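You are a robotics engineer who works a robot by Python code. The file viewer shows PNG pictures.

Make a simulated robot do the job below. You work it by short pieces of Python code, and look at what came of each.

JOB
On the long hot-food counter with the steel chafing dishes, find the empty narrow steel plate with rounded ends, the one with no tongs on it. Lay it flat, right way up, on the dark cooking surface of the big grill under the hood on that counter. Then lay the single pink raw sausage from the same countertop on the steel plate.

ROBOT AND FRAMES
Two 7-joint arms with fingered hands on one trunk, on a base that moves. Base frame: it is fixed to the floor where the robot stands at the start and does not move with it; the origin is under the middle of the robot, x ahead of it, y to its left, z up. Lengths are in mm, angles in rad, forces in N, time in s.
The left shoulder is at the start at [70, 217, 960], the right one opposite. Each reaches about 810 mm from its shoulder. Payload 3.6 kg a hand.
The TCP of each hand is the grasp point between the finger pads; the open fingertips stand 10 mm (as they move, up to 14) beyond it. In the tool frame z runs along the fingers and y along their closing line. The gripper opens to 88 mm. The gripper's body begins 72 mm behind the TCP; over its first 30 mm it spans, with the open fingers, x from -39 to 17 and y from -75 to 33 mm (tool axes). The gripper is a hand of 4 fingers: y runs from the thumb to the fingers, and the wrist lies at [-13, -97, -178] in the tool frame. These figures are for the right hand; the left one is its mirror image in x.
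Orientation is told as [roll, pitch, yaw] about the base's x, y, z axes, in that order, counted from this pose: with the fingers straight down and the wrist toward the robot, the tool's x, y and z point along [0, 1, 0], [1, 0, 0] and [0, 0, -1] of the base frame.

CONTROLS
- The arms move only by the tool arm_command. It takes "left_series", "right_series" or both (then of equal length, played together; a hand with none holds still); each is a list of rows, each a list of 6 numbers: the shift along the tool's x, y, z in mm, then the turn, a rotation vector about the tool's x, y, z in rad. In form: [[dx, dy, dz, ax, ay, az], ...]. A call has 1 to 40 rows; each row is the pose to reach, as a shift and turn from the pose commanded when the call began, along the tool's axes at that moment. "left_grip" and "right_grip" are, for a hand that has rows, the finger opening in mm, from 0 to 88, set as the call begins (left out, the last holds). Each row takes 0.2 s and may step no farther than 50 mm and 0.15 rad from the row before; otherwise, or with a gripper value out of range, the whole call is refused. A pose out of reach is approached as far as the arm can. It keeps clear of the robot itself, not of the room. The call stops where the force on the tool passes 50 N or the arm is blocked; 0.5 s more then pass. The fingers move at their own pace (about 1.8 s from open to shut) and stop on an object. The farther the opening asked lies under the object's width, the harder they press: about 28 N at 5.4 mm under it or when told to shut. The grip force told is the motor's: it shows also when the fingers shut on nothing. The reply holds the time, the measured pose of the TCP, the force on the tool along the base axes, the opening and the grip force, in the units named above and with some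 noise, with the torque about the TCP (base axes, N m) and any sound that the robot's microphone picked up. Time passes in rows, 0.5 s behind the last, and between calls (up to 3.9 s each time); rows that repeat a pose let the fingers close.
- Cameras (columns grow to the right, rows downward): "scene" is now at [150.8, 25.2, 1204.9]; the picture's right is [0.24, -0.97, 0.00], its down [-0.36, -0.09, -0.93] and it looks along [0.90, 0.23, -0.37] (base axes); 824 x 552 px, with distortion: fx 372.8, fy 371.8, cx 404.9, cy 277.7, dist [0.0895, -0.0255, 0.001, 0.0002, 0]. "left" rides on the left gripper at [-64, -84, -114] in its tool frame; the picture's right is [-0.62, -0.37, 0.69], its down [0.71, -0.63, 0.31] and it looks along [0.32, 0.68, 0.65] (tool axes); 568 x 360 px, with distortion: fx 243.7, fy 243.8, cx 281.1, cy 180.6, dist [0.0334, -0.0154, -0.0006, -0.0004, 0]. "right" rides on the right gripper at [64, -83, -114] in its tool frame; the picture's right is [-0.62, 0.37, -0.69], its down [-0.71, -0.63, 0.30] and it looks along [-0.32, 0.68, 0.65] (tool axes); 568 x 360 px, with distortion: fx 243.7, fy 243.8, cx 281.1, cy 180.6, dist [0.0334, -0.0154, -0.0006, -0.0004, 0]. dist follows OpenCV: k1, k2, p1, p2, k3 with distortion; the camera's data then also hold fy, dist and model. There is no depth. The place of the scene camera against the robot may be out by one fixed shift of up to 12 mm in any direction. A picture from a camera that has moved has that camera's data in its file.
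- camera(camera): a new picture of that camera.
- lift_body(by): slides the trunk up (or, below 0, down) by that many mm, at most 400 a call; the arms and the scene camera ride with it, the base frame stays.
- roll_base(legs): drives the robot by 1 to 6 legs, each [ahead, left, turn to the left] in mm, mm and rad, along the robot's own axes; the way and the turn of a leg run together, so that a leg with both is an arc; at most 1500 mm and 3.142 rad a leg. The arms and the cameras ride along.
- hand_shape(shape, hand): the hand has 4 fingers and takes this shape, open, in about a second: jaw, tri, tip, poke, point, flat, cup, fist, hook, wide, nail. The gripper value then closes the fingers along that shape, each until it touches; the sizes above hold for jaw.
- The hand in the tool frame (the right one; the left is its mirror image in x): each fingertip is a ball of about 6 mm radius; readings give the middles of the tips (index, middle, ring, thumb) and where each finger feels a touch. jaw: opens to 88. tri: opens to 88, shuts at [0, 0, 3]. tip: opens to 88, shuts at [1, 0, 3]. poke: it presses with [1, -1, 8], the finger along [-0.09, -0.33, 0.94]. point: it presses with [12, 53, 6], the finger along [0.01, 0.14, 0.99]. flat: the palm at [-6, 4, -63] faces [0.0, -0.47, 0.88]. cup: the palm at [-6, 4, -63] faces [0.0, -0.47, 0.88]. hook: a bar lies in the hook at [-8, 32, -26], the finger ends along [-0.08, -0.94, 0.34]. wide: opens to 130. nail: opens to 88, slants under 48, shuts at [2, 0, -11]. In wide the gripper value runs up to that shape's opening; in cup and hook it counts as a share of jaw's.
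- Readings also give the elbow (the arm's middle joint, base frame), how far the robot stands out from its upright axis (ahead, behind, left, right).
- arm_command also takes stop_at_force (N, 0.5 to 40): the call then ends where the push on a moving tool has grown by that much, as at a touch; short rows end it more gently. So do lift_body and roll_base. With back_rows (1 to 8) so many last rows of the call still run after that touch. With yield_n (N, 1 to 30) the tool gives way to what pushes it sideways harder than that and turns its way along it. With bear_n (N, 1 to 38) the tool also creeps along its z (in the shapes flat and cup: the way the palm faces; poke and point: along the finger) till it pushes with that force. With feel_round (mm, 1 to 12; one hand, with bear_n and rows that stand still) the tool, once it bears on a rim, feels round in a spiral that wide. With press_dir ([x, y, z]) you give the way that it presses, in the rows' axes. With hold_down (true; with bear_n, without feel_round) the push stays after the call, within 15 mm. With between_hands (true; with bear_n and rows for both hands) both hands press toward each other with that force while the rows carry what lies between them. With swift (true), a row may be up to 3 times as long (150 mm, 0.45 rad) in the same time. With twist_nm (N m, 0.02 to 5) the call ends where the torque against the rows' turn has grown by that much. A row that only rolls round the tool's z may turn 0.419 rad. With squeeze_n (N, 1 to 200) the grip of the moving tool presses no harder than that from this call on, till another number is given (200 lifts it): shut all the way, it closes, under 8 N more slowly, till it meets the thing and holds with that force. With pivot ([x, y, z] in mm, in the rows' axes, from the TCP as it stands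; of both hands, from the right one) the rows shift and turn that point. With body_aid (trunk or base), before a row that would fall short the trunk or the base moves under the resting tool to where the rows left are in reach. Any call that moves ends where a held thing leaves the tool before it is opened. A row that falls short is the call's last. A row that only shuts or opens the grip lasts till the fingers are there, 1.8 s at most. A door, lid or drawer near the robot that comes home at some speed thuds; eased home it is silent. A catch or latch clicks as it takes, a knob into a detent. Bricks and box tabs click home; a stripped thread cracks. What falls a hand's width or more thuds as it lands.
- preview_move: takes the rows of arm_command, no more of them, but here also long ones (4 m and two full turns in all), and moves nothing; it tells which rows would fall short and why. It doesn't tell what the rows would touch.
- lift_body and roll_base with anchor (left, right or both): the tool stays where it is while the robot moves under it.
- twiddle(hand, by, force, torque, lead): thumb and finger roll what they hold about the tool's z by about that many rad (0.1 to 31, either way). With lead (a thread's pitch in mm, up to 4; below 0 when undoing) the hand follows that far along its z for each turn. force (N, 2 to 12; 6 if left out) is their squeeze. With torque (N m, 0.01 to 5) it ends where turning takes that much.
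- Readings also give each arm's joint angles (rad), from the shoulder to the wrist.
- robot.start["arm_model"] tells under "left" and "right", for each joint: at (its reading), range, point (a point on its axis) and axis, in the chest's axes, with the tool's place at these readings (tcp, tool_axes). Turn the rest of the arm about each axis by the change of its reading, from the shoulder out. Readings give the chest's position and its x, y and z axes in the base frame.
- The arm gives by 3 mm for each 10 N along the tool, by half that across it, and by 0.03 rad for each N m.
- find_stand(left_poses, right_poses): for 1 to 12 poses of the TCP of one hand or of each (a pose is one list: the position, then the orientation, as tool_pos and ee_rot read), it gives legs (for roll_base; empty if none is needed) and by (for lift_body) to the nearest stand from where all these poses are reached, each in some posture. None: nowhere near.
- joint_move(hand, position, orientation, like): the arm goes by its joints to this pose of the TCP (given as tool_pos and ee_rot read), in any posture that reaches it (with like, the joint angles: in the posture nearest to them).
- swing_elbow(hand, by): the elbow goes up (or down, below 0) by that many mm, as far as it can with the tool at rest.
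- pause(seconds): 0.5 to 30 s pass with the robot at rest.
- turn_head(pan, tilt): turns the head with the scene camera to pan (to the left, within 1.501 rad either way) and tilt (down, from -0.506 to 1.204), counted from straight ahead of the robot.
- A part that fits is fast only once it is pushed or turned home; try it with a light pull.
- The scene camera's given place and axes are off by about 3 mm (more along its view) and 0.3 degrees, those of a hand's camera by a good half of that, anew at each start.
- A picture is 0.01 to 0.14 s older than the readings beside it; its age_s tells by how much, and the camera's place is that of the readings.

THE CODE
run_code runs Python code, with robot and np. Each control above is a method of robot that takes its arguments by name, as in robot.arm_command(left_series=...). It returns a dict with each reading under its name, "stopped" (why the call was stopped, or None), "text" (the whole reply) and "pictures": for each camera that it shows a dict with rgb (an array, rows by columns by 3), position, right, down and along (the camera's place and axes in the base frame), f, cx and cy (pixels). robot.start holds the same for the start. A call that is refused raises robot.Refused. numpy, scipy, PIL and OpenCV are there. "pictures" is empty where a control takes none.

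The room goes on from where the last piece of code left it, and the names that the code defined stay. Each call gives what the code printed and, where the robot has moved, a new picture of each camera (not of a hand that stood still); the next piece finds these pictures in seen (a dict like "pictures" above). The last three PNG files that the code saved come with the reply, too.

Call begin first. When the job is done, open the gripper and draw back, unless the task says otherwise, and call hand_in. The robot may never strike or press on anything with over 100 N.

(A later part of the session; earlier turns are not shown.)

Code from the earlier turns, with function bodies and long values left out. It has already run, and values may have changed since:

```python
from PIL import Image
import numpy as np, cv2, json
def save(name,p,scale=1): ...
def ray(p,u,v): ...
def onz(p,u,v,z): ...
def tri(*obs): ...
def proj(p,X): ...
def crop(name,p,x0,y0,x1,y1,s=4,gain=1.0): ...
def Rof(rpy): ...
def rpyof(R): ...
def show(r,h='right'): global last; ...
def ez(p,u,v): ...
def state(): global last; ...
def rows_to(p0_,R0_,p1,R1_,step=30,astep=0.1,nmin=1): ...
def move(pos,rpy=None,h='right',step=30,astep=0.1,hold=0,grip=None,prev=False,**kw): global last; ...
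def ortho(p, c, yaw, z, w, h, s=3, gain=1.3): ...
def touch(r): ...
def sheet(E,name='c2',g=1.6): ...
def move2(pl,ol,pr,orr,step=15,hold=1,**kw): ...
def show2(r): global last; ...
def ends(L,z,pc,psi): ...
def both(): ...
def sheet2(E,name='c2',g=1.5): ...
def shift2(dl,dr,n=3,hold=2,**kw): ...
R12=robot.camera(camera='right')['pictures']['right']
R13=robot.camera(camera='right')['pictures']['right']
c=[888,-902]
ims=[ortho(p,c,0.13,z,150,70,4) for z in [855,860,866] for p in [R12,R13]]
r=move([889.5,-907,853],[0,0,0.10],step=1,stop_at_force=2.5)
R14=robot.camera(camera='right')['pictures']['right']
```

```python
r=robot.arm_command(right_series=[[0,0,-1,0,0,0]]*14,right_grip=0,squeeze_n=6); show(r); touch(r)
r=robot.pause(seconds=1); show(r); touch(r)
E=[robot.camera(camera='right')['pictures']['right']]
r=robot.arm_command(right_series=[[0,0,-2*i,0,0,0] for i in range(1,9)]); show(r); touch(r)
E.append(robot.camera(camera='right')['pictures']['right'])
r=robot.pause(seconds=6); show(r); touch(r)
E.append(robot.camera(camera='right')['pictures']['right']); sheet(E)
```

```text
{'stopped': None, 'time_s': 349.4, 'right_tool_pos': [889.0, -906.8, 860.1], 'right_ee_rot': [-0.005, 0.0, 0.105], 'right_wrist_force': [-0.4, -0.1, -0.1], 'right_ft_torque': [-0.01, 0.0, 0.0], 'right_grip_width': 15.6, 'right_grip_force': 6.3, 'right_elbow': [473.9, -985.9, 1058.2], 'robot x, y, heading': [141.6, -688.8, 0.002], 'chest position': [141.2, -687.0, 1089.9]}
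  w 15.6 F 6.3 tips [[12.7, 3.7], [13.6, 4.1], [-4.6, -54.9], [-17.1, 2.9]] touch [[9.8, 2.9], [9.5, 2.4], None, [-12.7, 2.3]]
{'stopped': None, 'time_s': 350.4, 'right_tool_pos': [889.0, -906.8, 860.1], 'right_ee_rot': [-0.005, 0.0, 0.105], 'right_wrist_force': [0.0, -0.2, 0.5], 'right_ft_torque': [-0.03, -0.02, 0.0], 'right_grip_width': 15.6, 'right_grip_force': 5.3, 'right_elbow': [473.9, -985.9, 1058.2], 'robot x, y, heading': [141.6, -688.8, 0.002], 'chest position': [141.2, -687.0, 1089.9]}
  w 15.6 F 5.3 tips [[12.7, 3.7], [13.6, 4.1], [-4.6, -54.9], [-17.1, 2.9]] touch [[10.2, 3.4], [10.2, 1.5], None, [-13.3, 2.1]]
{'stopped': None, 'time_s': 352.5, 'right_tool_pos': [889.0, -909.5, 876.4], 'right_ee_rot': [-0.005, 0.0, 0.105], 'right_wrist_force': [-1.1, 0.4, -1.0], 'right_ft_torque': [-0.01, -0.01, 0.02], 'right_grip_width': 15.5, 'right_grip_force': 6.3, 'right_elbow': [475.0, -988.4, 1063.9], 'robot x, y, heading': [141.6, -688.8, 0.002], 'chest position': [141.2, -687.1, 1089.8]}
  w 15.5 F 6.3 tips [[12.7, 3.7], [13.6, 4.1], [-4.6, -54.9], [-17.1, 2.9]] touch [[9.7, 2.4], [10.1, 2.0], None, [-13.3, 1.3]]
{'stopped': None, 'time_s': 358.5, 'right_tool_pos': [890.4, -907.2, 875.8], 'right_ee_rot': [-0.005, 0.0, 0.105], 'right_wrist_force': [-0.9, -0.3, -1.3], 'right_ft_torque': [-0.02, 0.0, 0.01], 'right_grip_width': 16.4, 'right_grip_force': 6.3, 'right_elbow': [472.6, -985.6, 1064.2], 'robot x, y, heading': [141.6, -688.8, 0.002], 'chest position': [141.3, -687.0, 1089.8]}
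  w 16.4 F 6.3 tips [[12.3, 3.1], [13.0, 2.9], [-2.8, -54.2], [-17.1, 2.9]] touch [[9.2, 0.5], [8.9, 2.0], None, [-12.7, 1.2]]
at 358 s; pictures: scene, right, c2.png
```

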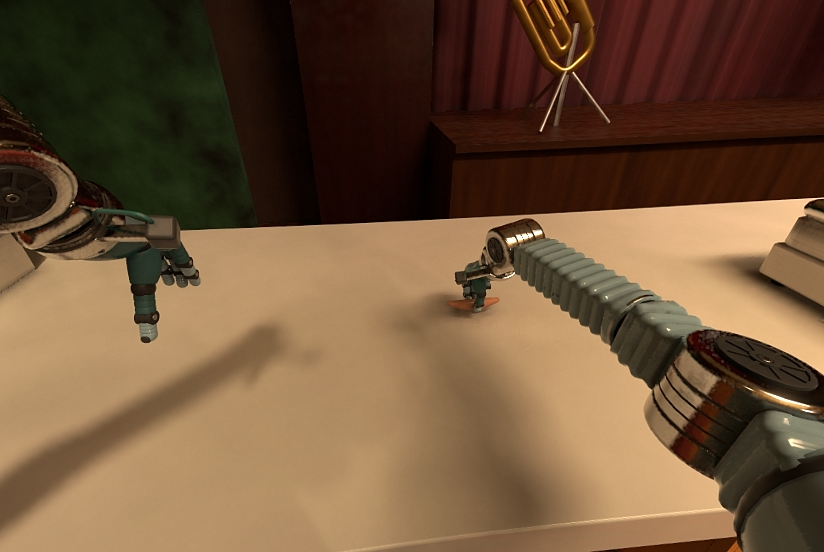

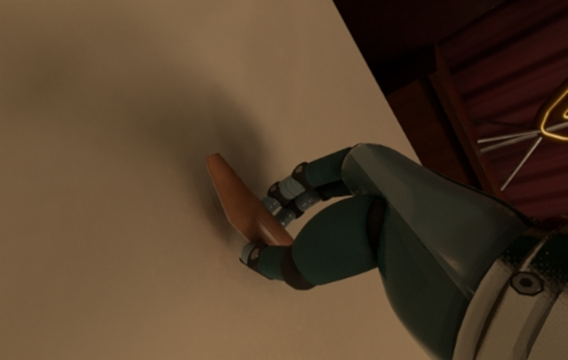

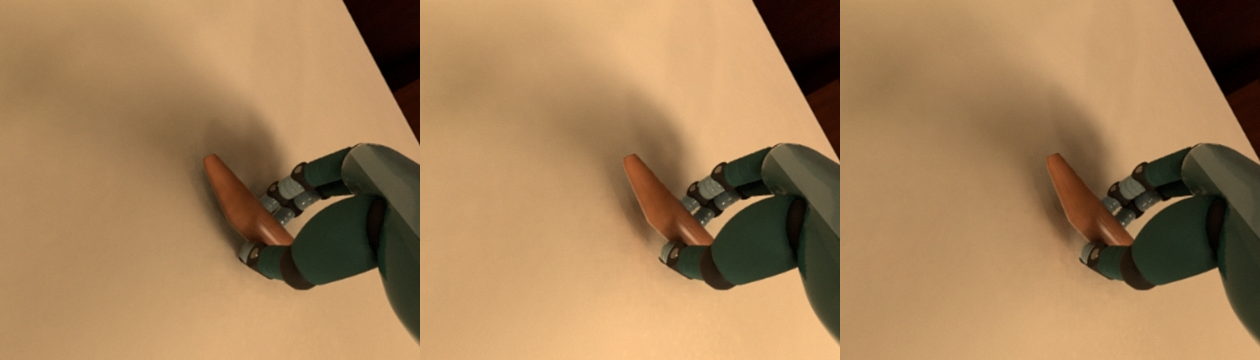

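```python
r=move([835,-907,895],[0,0,0],step=6,hold=1); touch(r)
r=robot.roll_base(legs=[[-40,0,0]]); show(r); touch(r)
E=[robot.camera(camera='right')['pictures']['right']]
if not r['stopped']:
    r=robot.roll_base(legs=[[0,680,0]]); show(r); touch(r)
    E.append(robot.camera(camera='right')['pictures']['right'])
sheet(E)
```

```text
{'stopped': None, 'time_s': 361.0, 'right_tool_pos': [835.4, -907.3, 897.2], 'right_ee_rot': [0.006, 0.001, 0.001], 'right_wrist_force': [0.3, -0.3, -0.9], 'right_ft_torque': [0.01, 0.01, 0.0], 'right_grip_width': 16.4, 'right_grip_force': 5.5, 'right_elbow': [443.6, -1055.6, 1067.9], 'robot x, y, heading': [141.6, -688.8, 0.002], 'chest position': [141.5, -686.9, 1089.8]}
  w 16.4 F 5.5 tips [[12.3, 3.1], [13.0, 2.9], [-2.8, -54.2], [-17.1, 2.9]] touch [[10.0, 0.5], [8.9, 2.0], None, [-12.9, 1.1]]
{'stopped': None, 'time_s': 362.8, 'right_tool_pos': [793.8, -908.4, 898.6], 'right_ee_rot': [0.006, 0.001, 0.001], 'right_wrist_force': [-0.5, -0.8, -0.1], 'right_ft_torque': [0.0, -0.02, -0.01], 'right_grip_width': 16.4, 'right_grip_force': 5.9, 'right_elbow': [403.2, -1055.5, 1070.5], 'robot x, y, heading': [104.1, -688.9, 0.001], 'chest position': [100.1, -687.7, 1091.1]}
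  w 16.4 F 5.9 tips [[12.3, 3.1], [13.0, 2.9], [-2.8, -54.2], [-17.1, 2.9]] touch [[10.3, 0.8], [8.2, 1.7], None, [-13.2, 1.0]]
{'stopped': None, 'time_s': 371.7, 'right_tool_pos': [794.8, -231.1, 898.8], 'right_ee_rot': [0.006, 0.002, 0.002], 'right_wrist_force': [-0.4, -0.4, -1.1], 'right_ft_torque': [0.0, 0.05, 0.03], 'right_grip_width': 16.4, 'right_grip_force': 6.3, 'right_elbow': [404.9, -380.6, 1070.7], 'robot x, y, heading': [101.0, -8.9, 0.005], 'chest position': [100.9, -11.4, 1089.9]}
  w 16.4 F 6.3 tips [[12.3, 3.1], [13.0, 2.9], [-2.8, -54.2], [-17.1, 2.9]] touch [[9.1, -0.4], [8.1, 0.6], None, [-13.2, 1.1]]
at 372 s; pictures: scene, right, left, c2.png
```

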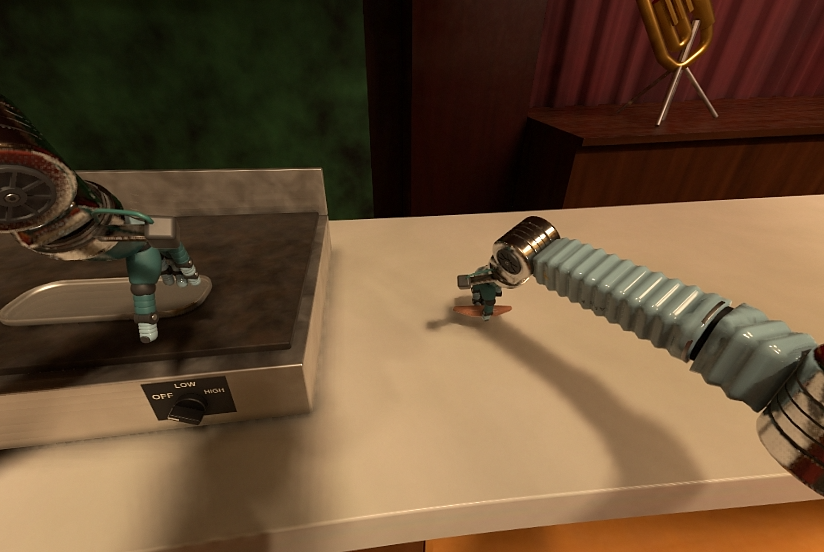

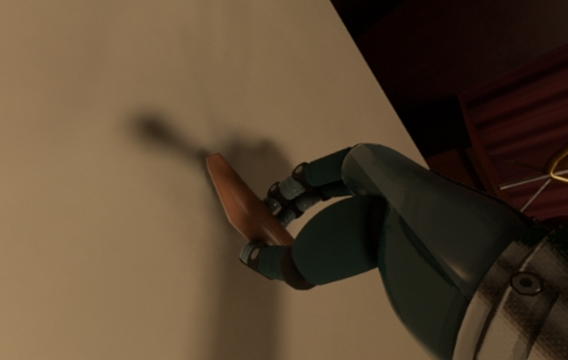

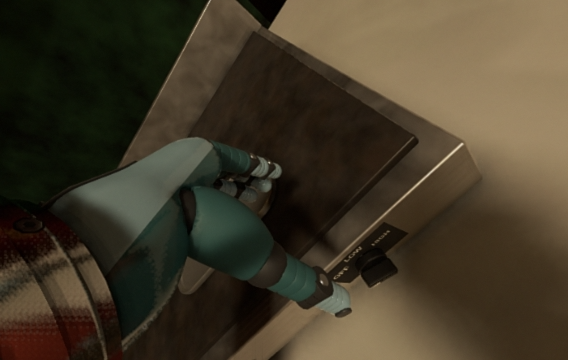

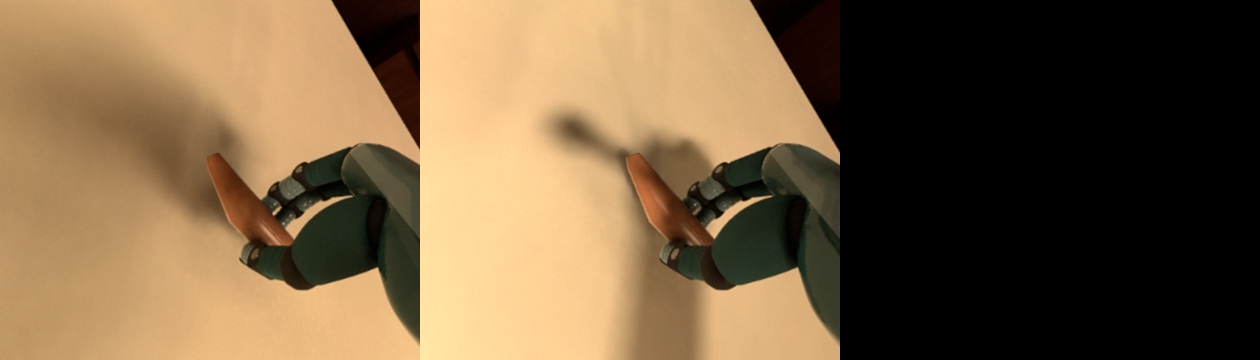

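```python
r=robot.lift_body(by=130); show(r); touch(r)
if not r['stopped'] and r['right_tool_pos'][2]>1020:
    r=robot.roll_base(legs=[[0,600,0]]); show(r); touch(r)
    last=robot.turn_head(pan=-0.3,tilt=0.6)
    Rd=robot.camera(camera='right')['pictures']['right']
    Image.fromarray(ortho(Rd,[795,373],0,976,330,160,3)).save('c1.png')
```

```text
{'stopped': None, 'time_s': 373.8, 'right_tool_pos': [795.0, -231.0, 1027.4], 'right_ee_rot': [0.006, 0.003, 0.003], 'right_wrist_force': [-0.4, -0.2, -0.9], 'right_ft_torque': [0.0, 0.04, -0.02], 'right_grip_width': 16.4, 'right_grip_force': 6.1, 'right_elbow': [403.8, -379.9, 1198.3], 'robot x, y, heading': [101.0, -9.0, 0.005], 'chest position': [100.8, -10.1, 1216.6]}
  w 16.4 F 6.1 tips [[12.3, 3.1], [13.0, 2.9], [-2.8, -54.2], [-17.1, 2.9]] touch [[8.9, 0.0], [9.2, 1.2], None, [-12.6, 1.5]]
{'stopped': None, 'time_s': 382.4, 'right_tool_pos': [795.1, 362.3, 1027.7], 'right_ee_rot': [0.007, 0.002, -0.007], 'right_wrist_force': [0.6, -0.4, -1.1], 'right_ft_torque': [0.03, 0.03, 0.01], 'right_grip_width': 14.4, 'right_grip_force': 6.0, 'right_elbow': [404.0, 218.2, 1202.0], 'robot x, y, heading': [103.7, 588.1, -0.004], 'chest position': [102.5, 587.4, 1218.1]}
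  w 14.4 F 6.0 tips [[13.0, 4.6], [13.3, 2.8], [-2.8, -54.2], [-16.3, 3.3]] touch [[10.5, 0.5], [9.7, 1.2], None, [-12.2, -0.1]]
at 384 s; pictures: scene, right, left, c1.png
```

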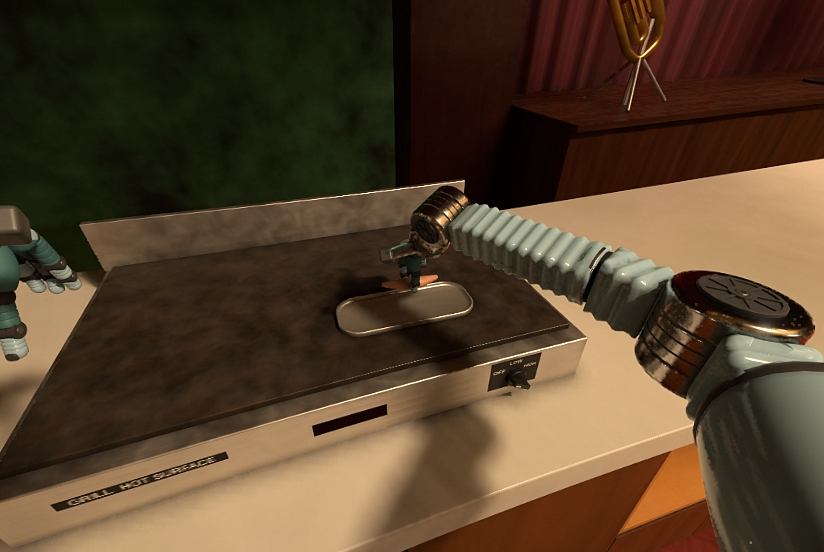

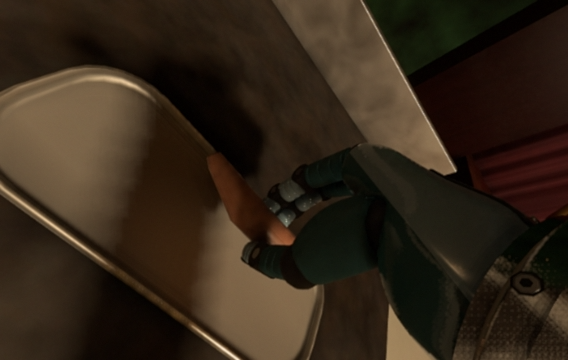

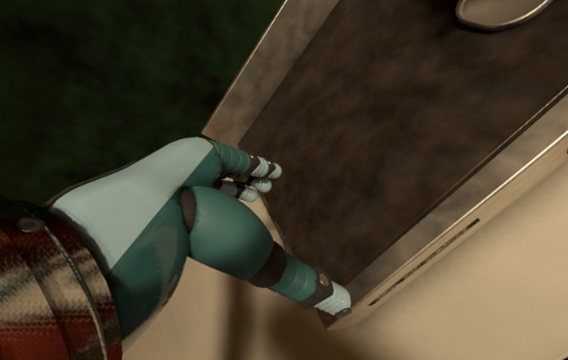

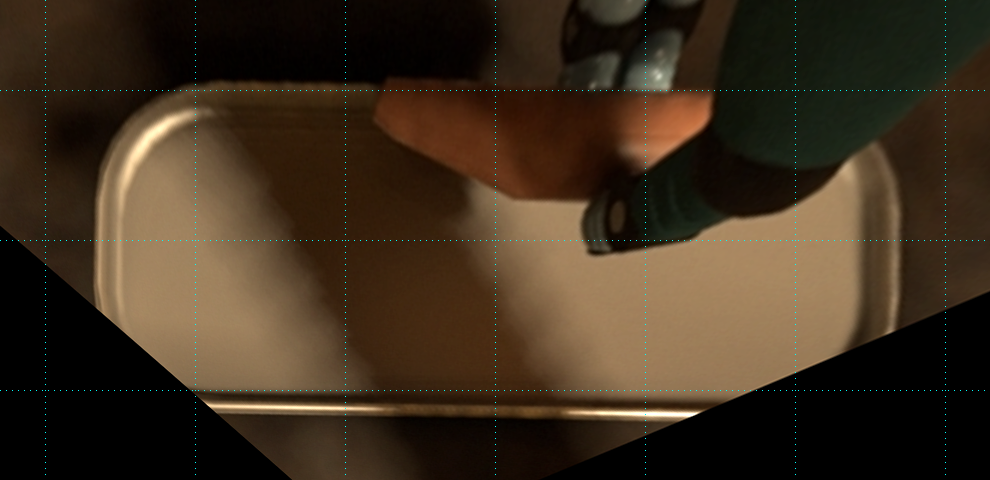

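```python
r=move([794.5,372,995],[0,0,-0.015],step=6,hold=2); touch(r)
r=move([794.5,372,972],[0,0,-0.015],step=0.8,stop_at_force=2); touch(r)
```

```text
{'stopped': None, 'time_s': 385.5, 'right_tool_pos': [795.4, 372.5, 992.9], 'right_ee_rot': [-0.001, 0.004, -0.016], 'right_wrist_force': [0.5, -0.1, -0.7], 'right_ft_torque': [0.01, 0.01, 0.01], 'right_grip_width': 16.1, 'right_grip_force': 6.1, 'right_elbow': [404.3, 225.4, 1189.0], 'robot x, y, heading': [103.7, 588.2, -0.004], 'chest position': [102.1, 588.4, 1218.5]}
  w 16.1 F 6.1 tips [[11.9, 3.0], [13.3, 2.8], [-2.8, -54.2], [-16.2, 2.8]] touch [[9.0, 0.3], [9.5, 1.5], None, [-11.8, 0.1]]
{'stopped': "stopped in row 23 (right hand): the force on the tool changed by as much as was asked; the commanded pose now lies on the row's line, as far along as the tool got", 'time_s': 390.5, 'right_tool_pos': [793.8, 371.7, 978.3], 'right_ee_rot': [-0.002, -0.005, -0.014], 'right_wrist_force': [-0.4, -0.4, 0.4], 'right_ft_torque': [0.0, 0.0, -0.01], 'right_grip_width': 15.7, 'right_grip_force': 5.8, 'right_elbow': [401.9, 224.7, 1186.1], 'robot x, y, heading': [103.7, 588.2, -0.004], 'chest position': [102.1, 588.4, 1218.4]}
  w 15.7 F 5.8 tips [[11.9, 3.0], [13.3, 2.8], [-2.8, -54.2], [-16.2, 2.8]] touch [[9.5, 0.3], [9.1, 1.6], None, [-12.5, 0.9]]
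at 391 s; pictures: scene, right
```

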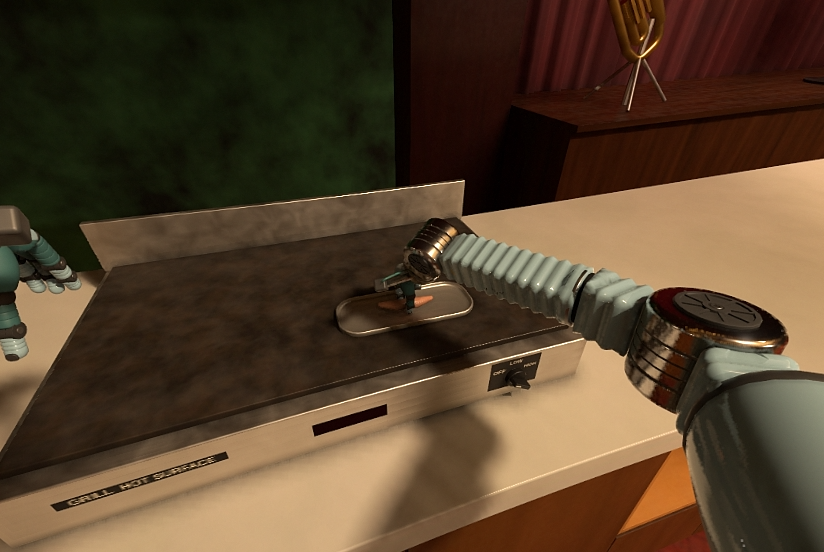

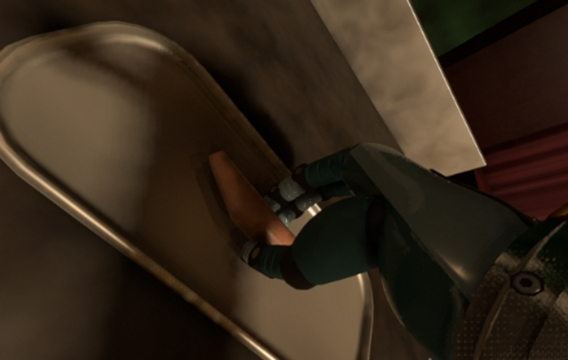

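```python
r=robot.arm_command(right_series=[[0,0,-0.8,0,0,0]]+[[0,0,-1.5,0,0,0]]*6,right_grip=42); show(r); touch(r)
print([l for l in r['text'].split('\n') if 'heard' in l])
r=robot.arm_command(right_series=[[0,0,-5*i,0,0,0] for i in range(1,7)]+[[0,0,-30-15*i,0,0,0] for i in range(1,5)]); show(r); touch(r)
r=move([690,300,1170],[0,0,0],step=20,hold=1,grip=88,squeeze_n=200)
last=robot.pause(seconds=3)
Rd=robot.camera(camera='right')['pictures']['right']; Sd=robot.camera(camera='scene')['pictures']['scene']
crop('c1',Sd,310,250,560,410,4,1.3)
Image.fromarray(np.vstack([ortho(p,[795,373],0,976,330,160,3) for p in [Rd,Sd]])).save('c2.png')
```

```text
{'stopped': None, 'time_s': 393.3, 'right_tool_pos': [794.3, 371.6, 979.7], 'right_ee_rot': [-0.002, -0.005, -0.016], 'right_wrist_force': [0.3, -0.2, 1.0], 'right_ft_torque': [-0.04, -0.01, -0.01], 'right_grip_width': 41.8, 'right_grip_force': 0.1, 'right_elbow': [401.9, 224.7, 1186.1], 'robot x, y, heading': [103.7, 588.2, -0.004], 'chest position': [102.1, 588.4, 1218.5]}
  w 41.8 F 0.1 tips [[27.2, 4.7], [26.3, 2.5], [-6.2, -47.1], [-28.2, 2.1]] touch []
[]
{'stopped': None, 'time_s': 395.8, 'right_tool_pos': [794.5, 372.1, 1069.8], 'right_ee_rot': [-0.002, -0.005, -0.014], 'right_wrist_force': [-0.5, 0.4, -0.3], 'right_ft_torque': [-0.01, 0.01, 0.0], 'right_grip_width': 41.8, 'right_grip_force': 0.1, 'right_elbow': [406.7, 220.8, 1219.0], 'robot x, y, heading': [103.7, 588.2, -0.004], 'chest position': [102.0, 588.4, 1218.4]}
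  w 41.8 F 0.1 tips [[27.2, 4.7], [26.3, 2.5], [-6.2, -47.1], [-28.2, 2.1]] touch []
{'stopped': None, 'time_s': 398.3, 'right_tool_pos': [691.0, 300.7, 1170.6], 'right_ee_rot': [-0.002, 0.0, 0.004], 'right_wrist_force': [0.4, -0.5, -0.2], 'right_ft_torque': [-0.03, 0.01, 0.0], 'right_grip_width': 87.0, 'right_grip_force': 0.0, 'right_elbow': [323.9, 139.8, 1239.5], 'robot x, y, heading': [103.7, 588.2, -0.004], 'chest position': [102.6, 589.1, 1217.5]}
at 401 s; pictures: scene, right, c1.png, c2.png
```

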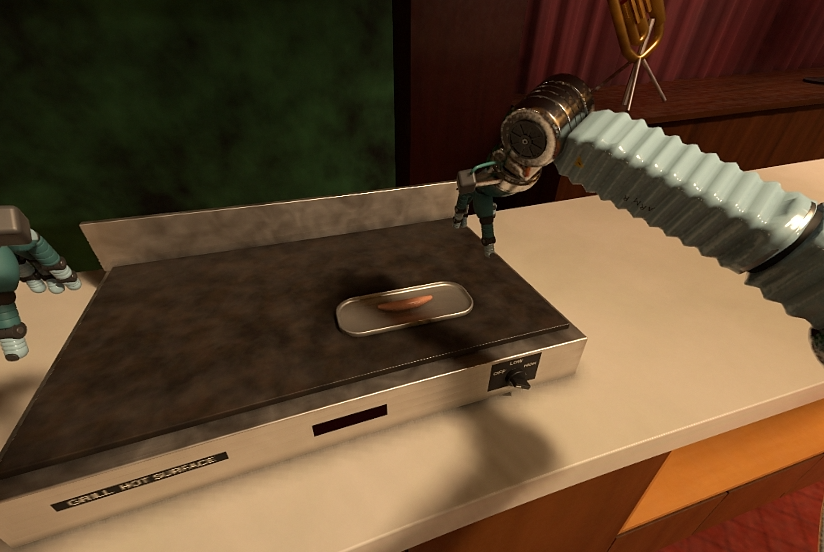

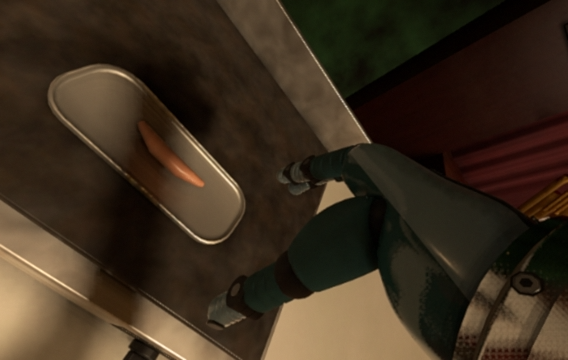

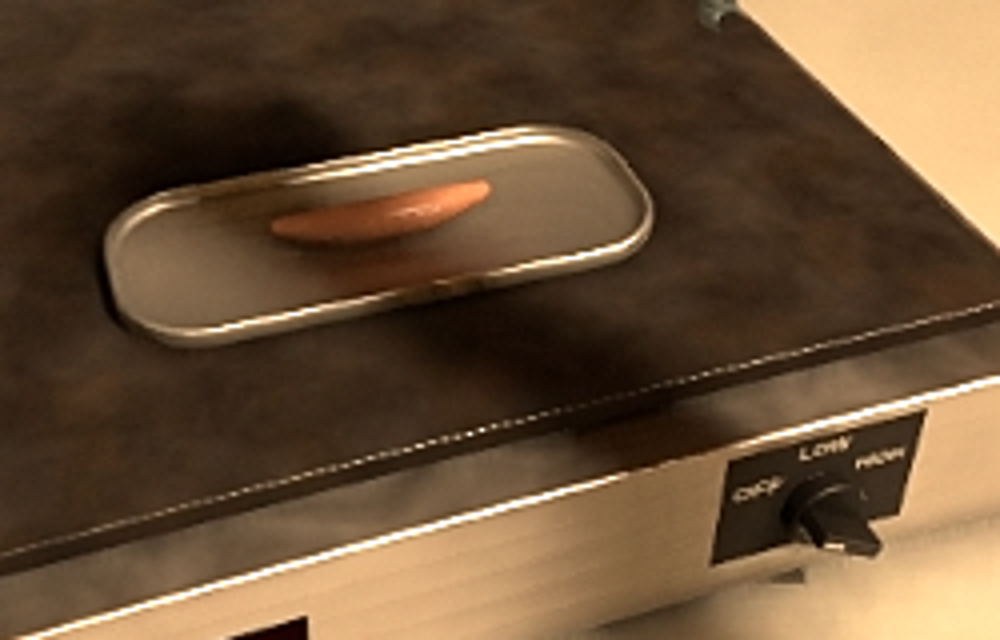

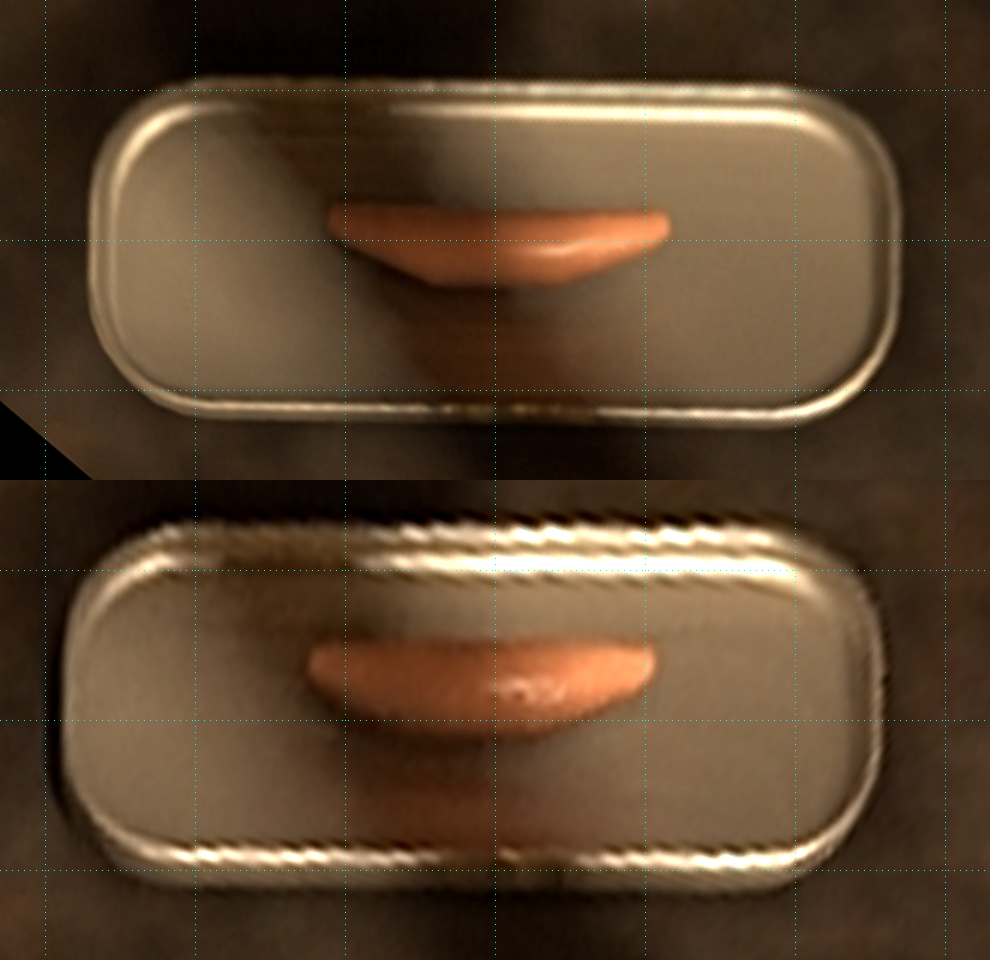

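```python
last=robot.hand_shape(shape='jaw',hand='right')
r=move([570,330,1220],[0,0,0],step=20,hold=1)
r=robot.pause(seconds=3); show2(r)
Sd=robot.camera(camera='scene')['pictures']['scene']
crop('c1',Sd,310,250,560,410,4,1.3)
```

```text
{'stopped': None, 'time_s': 404.2, 'right_tool_pos': [569.1, 326.9, 1217.8], 'right_ee_rot': [-0.002, -0.002, 0.002], 'right_wrist_force': [0.0, -0.1, -0.1], 'right_ft_torque': [-0.01, 0.02, 0.0], 'right_grip_width': 87.0, 'right_grip_force': 0.1, 'right_elbow': [265.6, 110.9, 1247.7], 'robot x, y, heading': [103.7, 588.2, -0.004], 'chest position': [102.1, 588.9, 1217.5]}
stopped None t 407.2
  left [616.3, 783.1, 1203.3] [0.001, -0.001, -0.009] F [-0.8, 0.6, -1.0] w 83.3 g 0.0 elb [338.3, 1027.0, 1252.0]
     tips [[49.8, 1.9], [49.7, 3.0], [50.3, 0.4], [-50.0, 1.0]] touch None
  right [569.0, 327.2, 1217.4] [-0.002, 0.0, 0.004] F [0.0, -1.0, 0.2] w 87.0 g 0.0 elb [269.0, 110.8, 1245.7]
     tips [[45.2, 3.0], [50.1, 4.2], [49.9, -0.1], [-50.0, 1.0]] touch None
at 407 s; pictures: scene, right, c1.png
```

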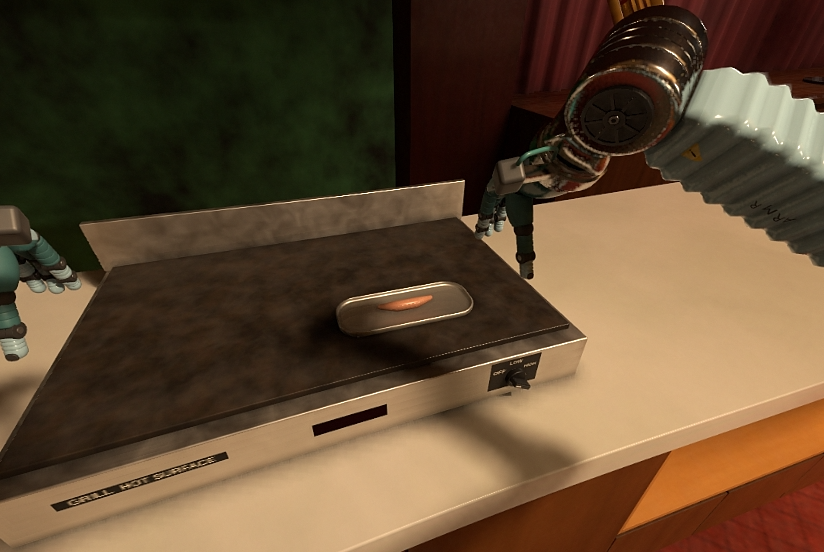

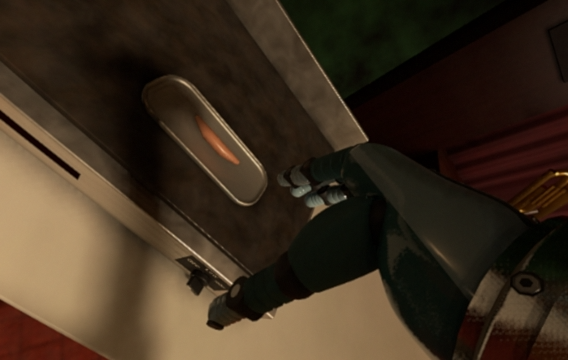

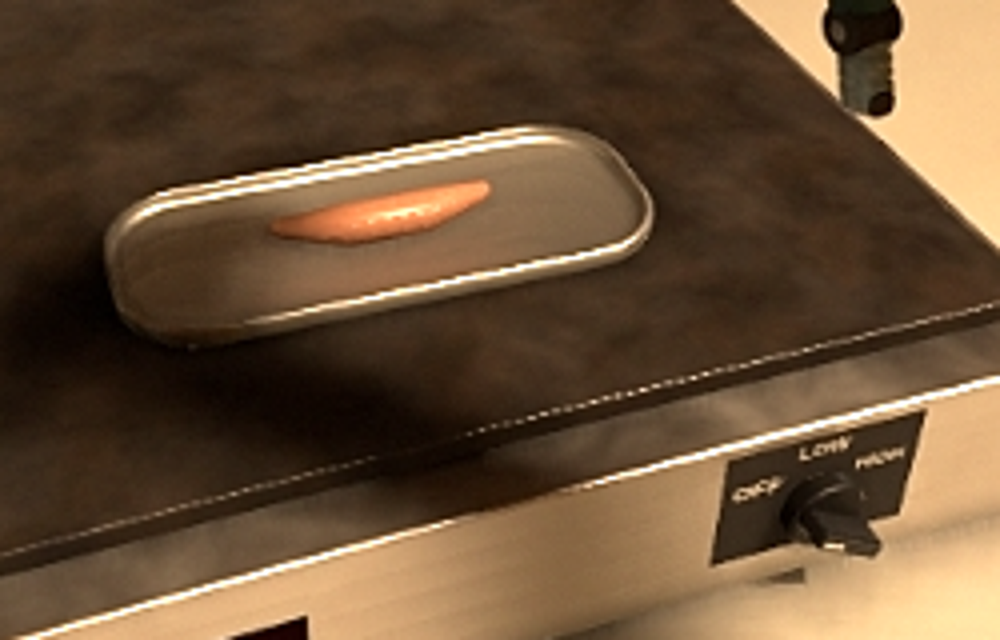

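Request:
hand_in()

```text
Handed in.
```

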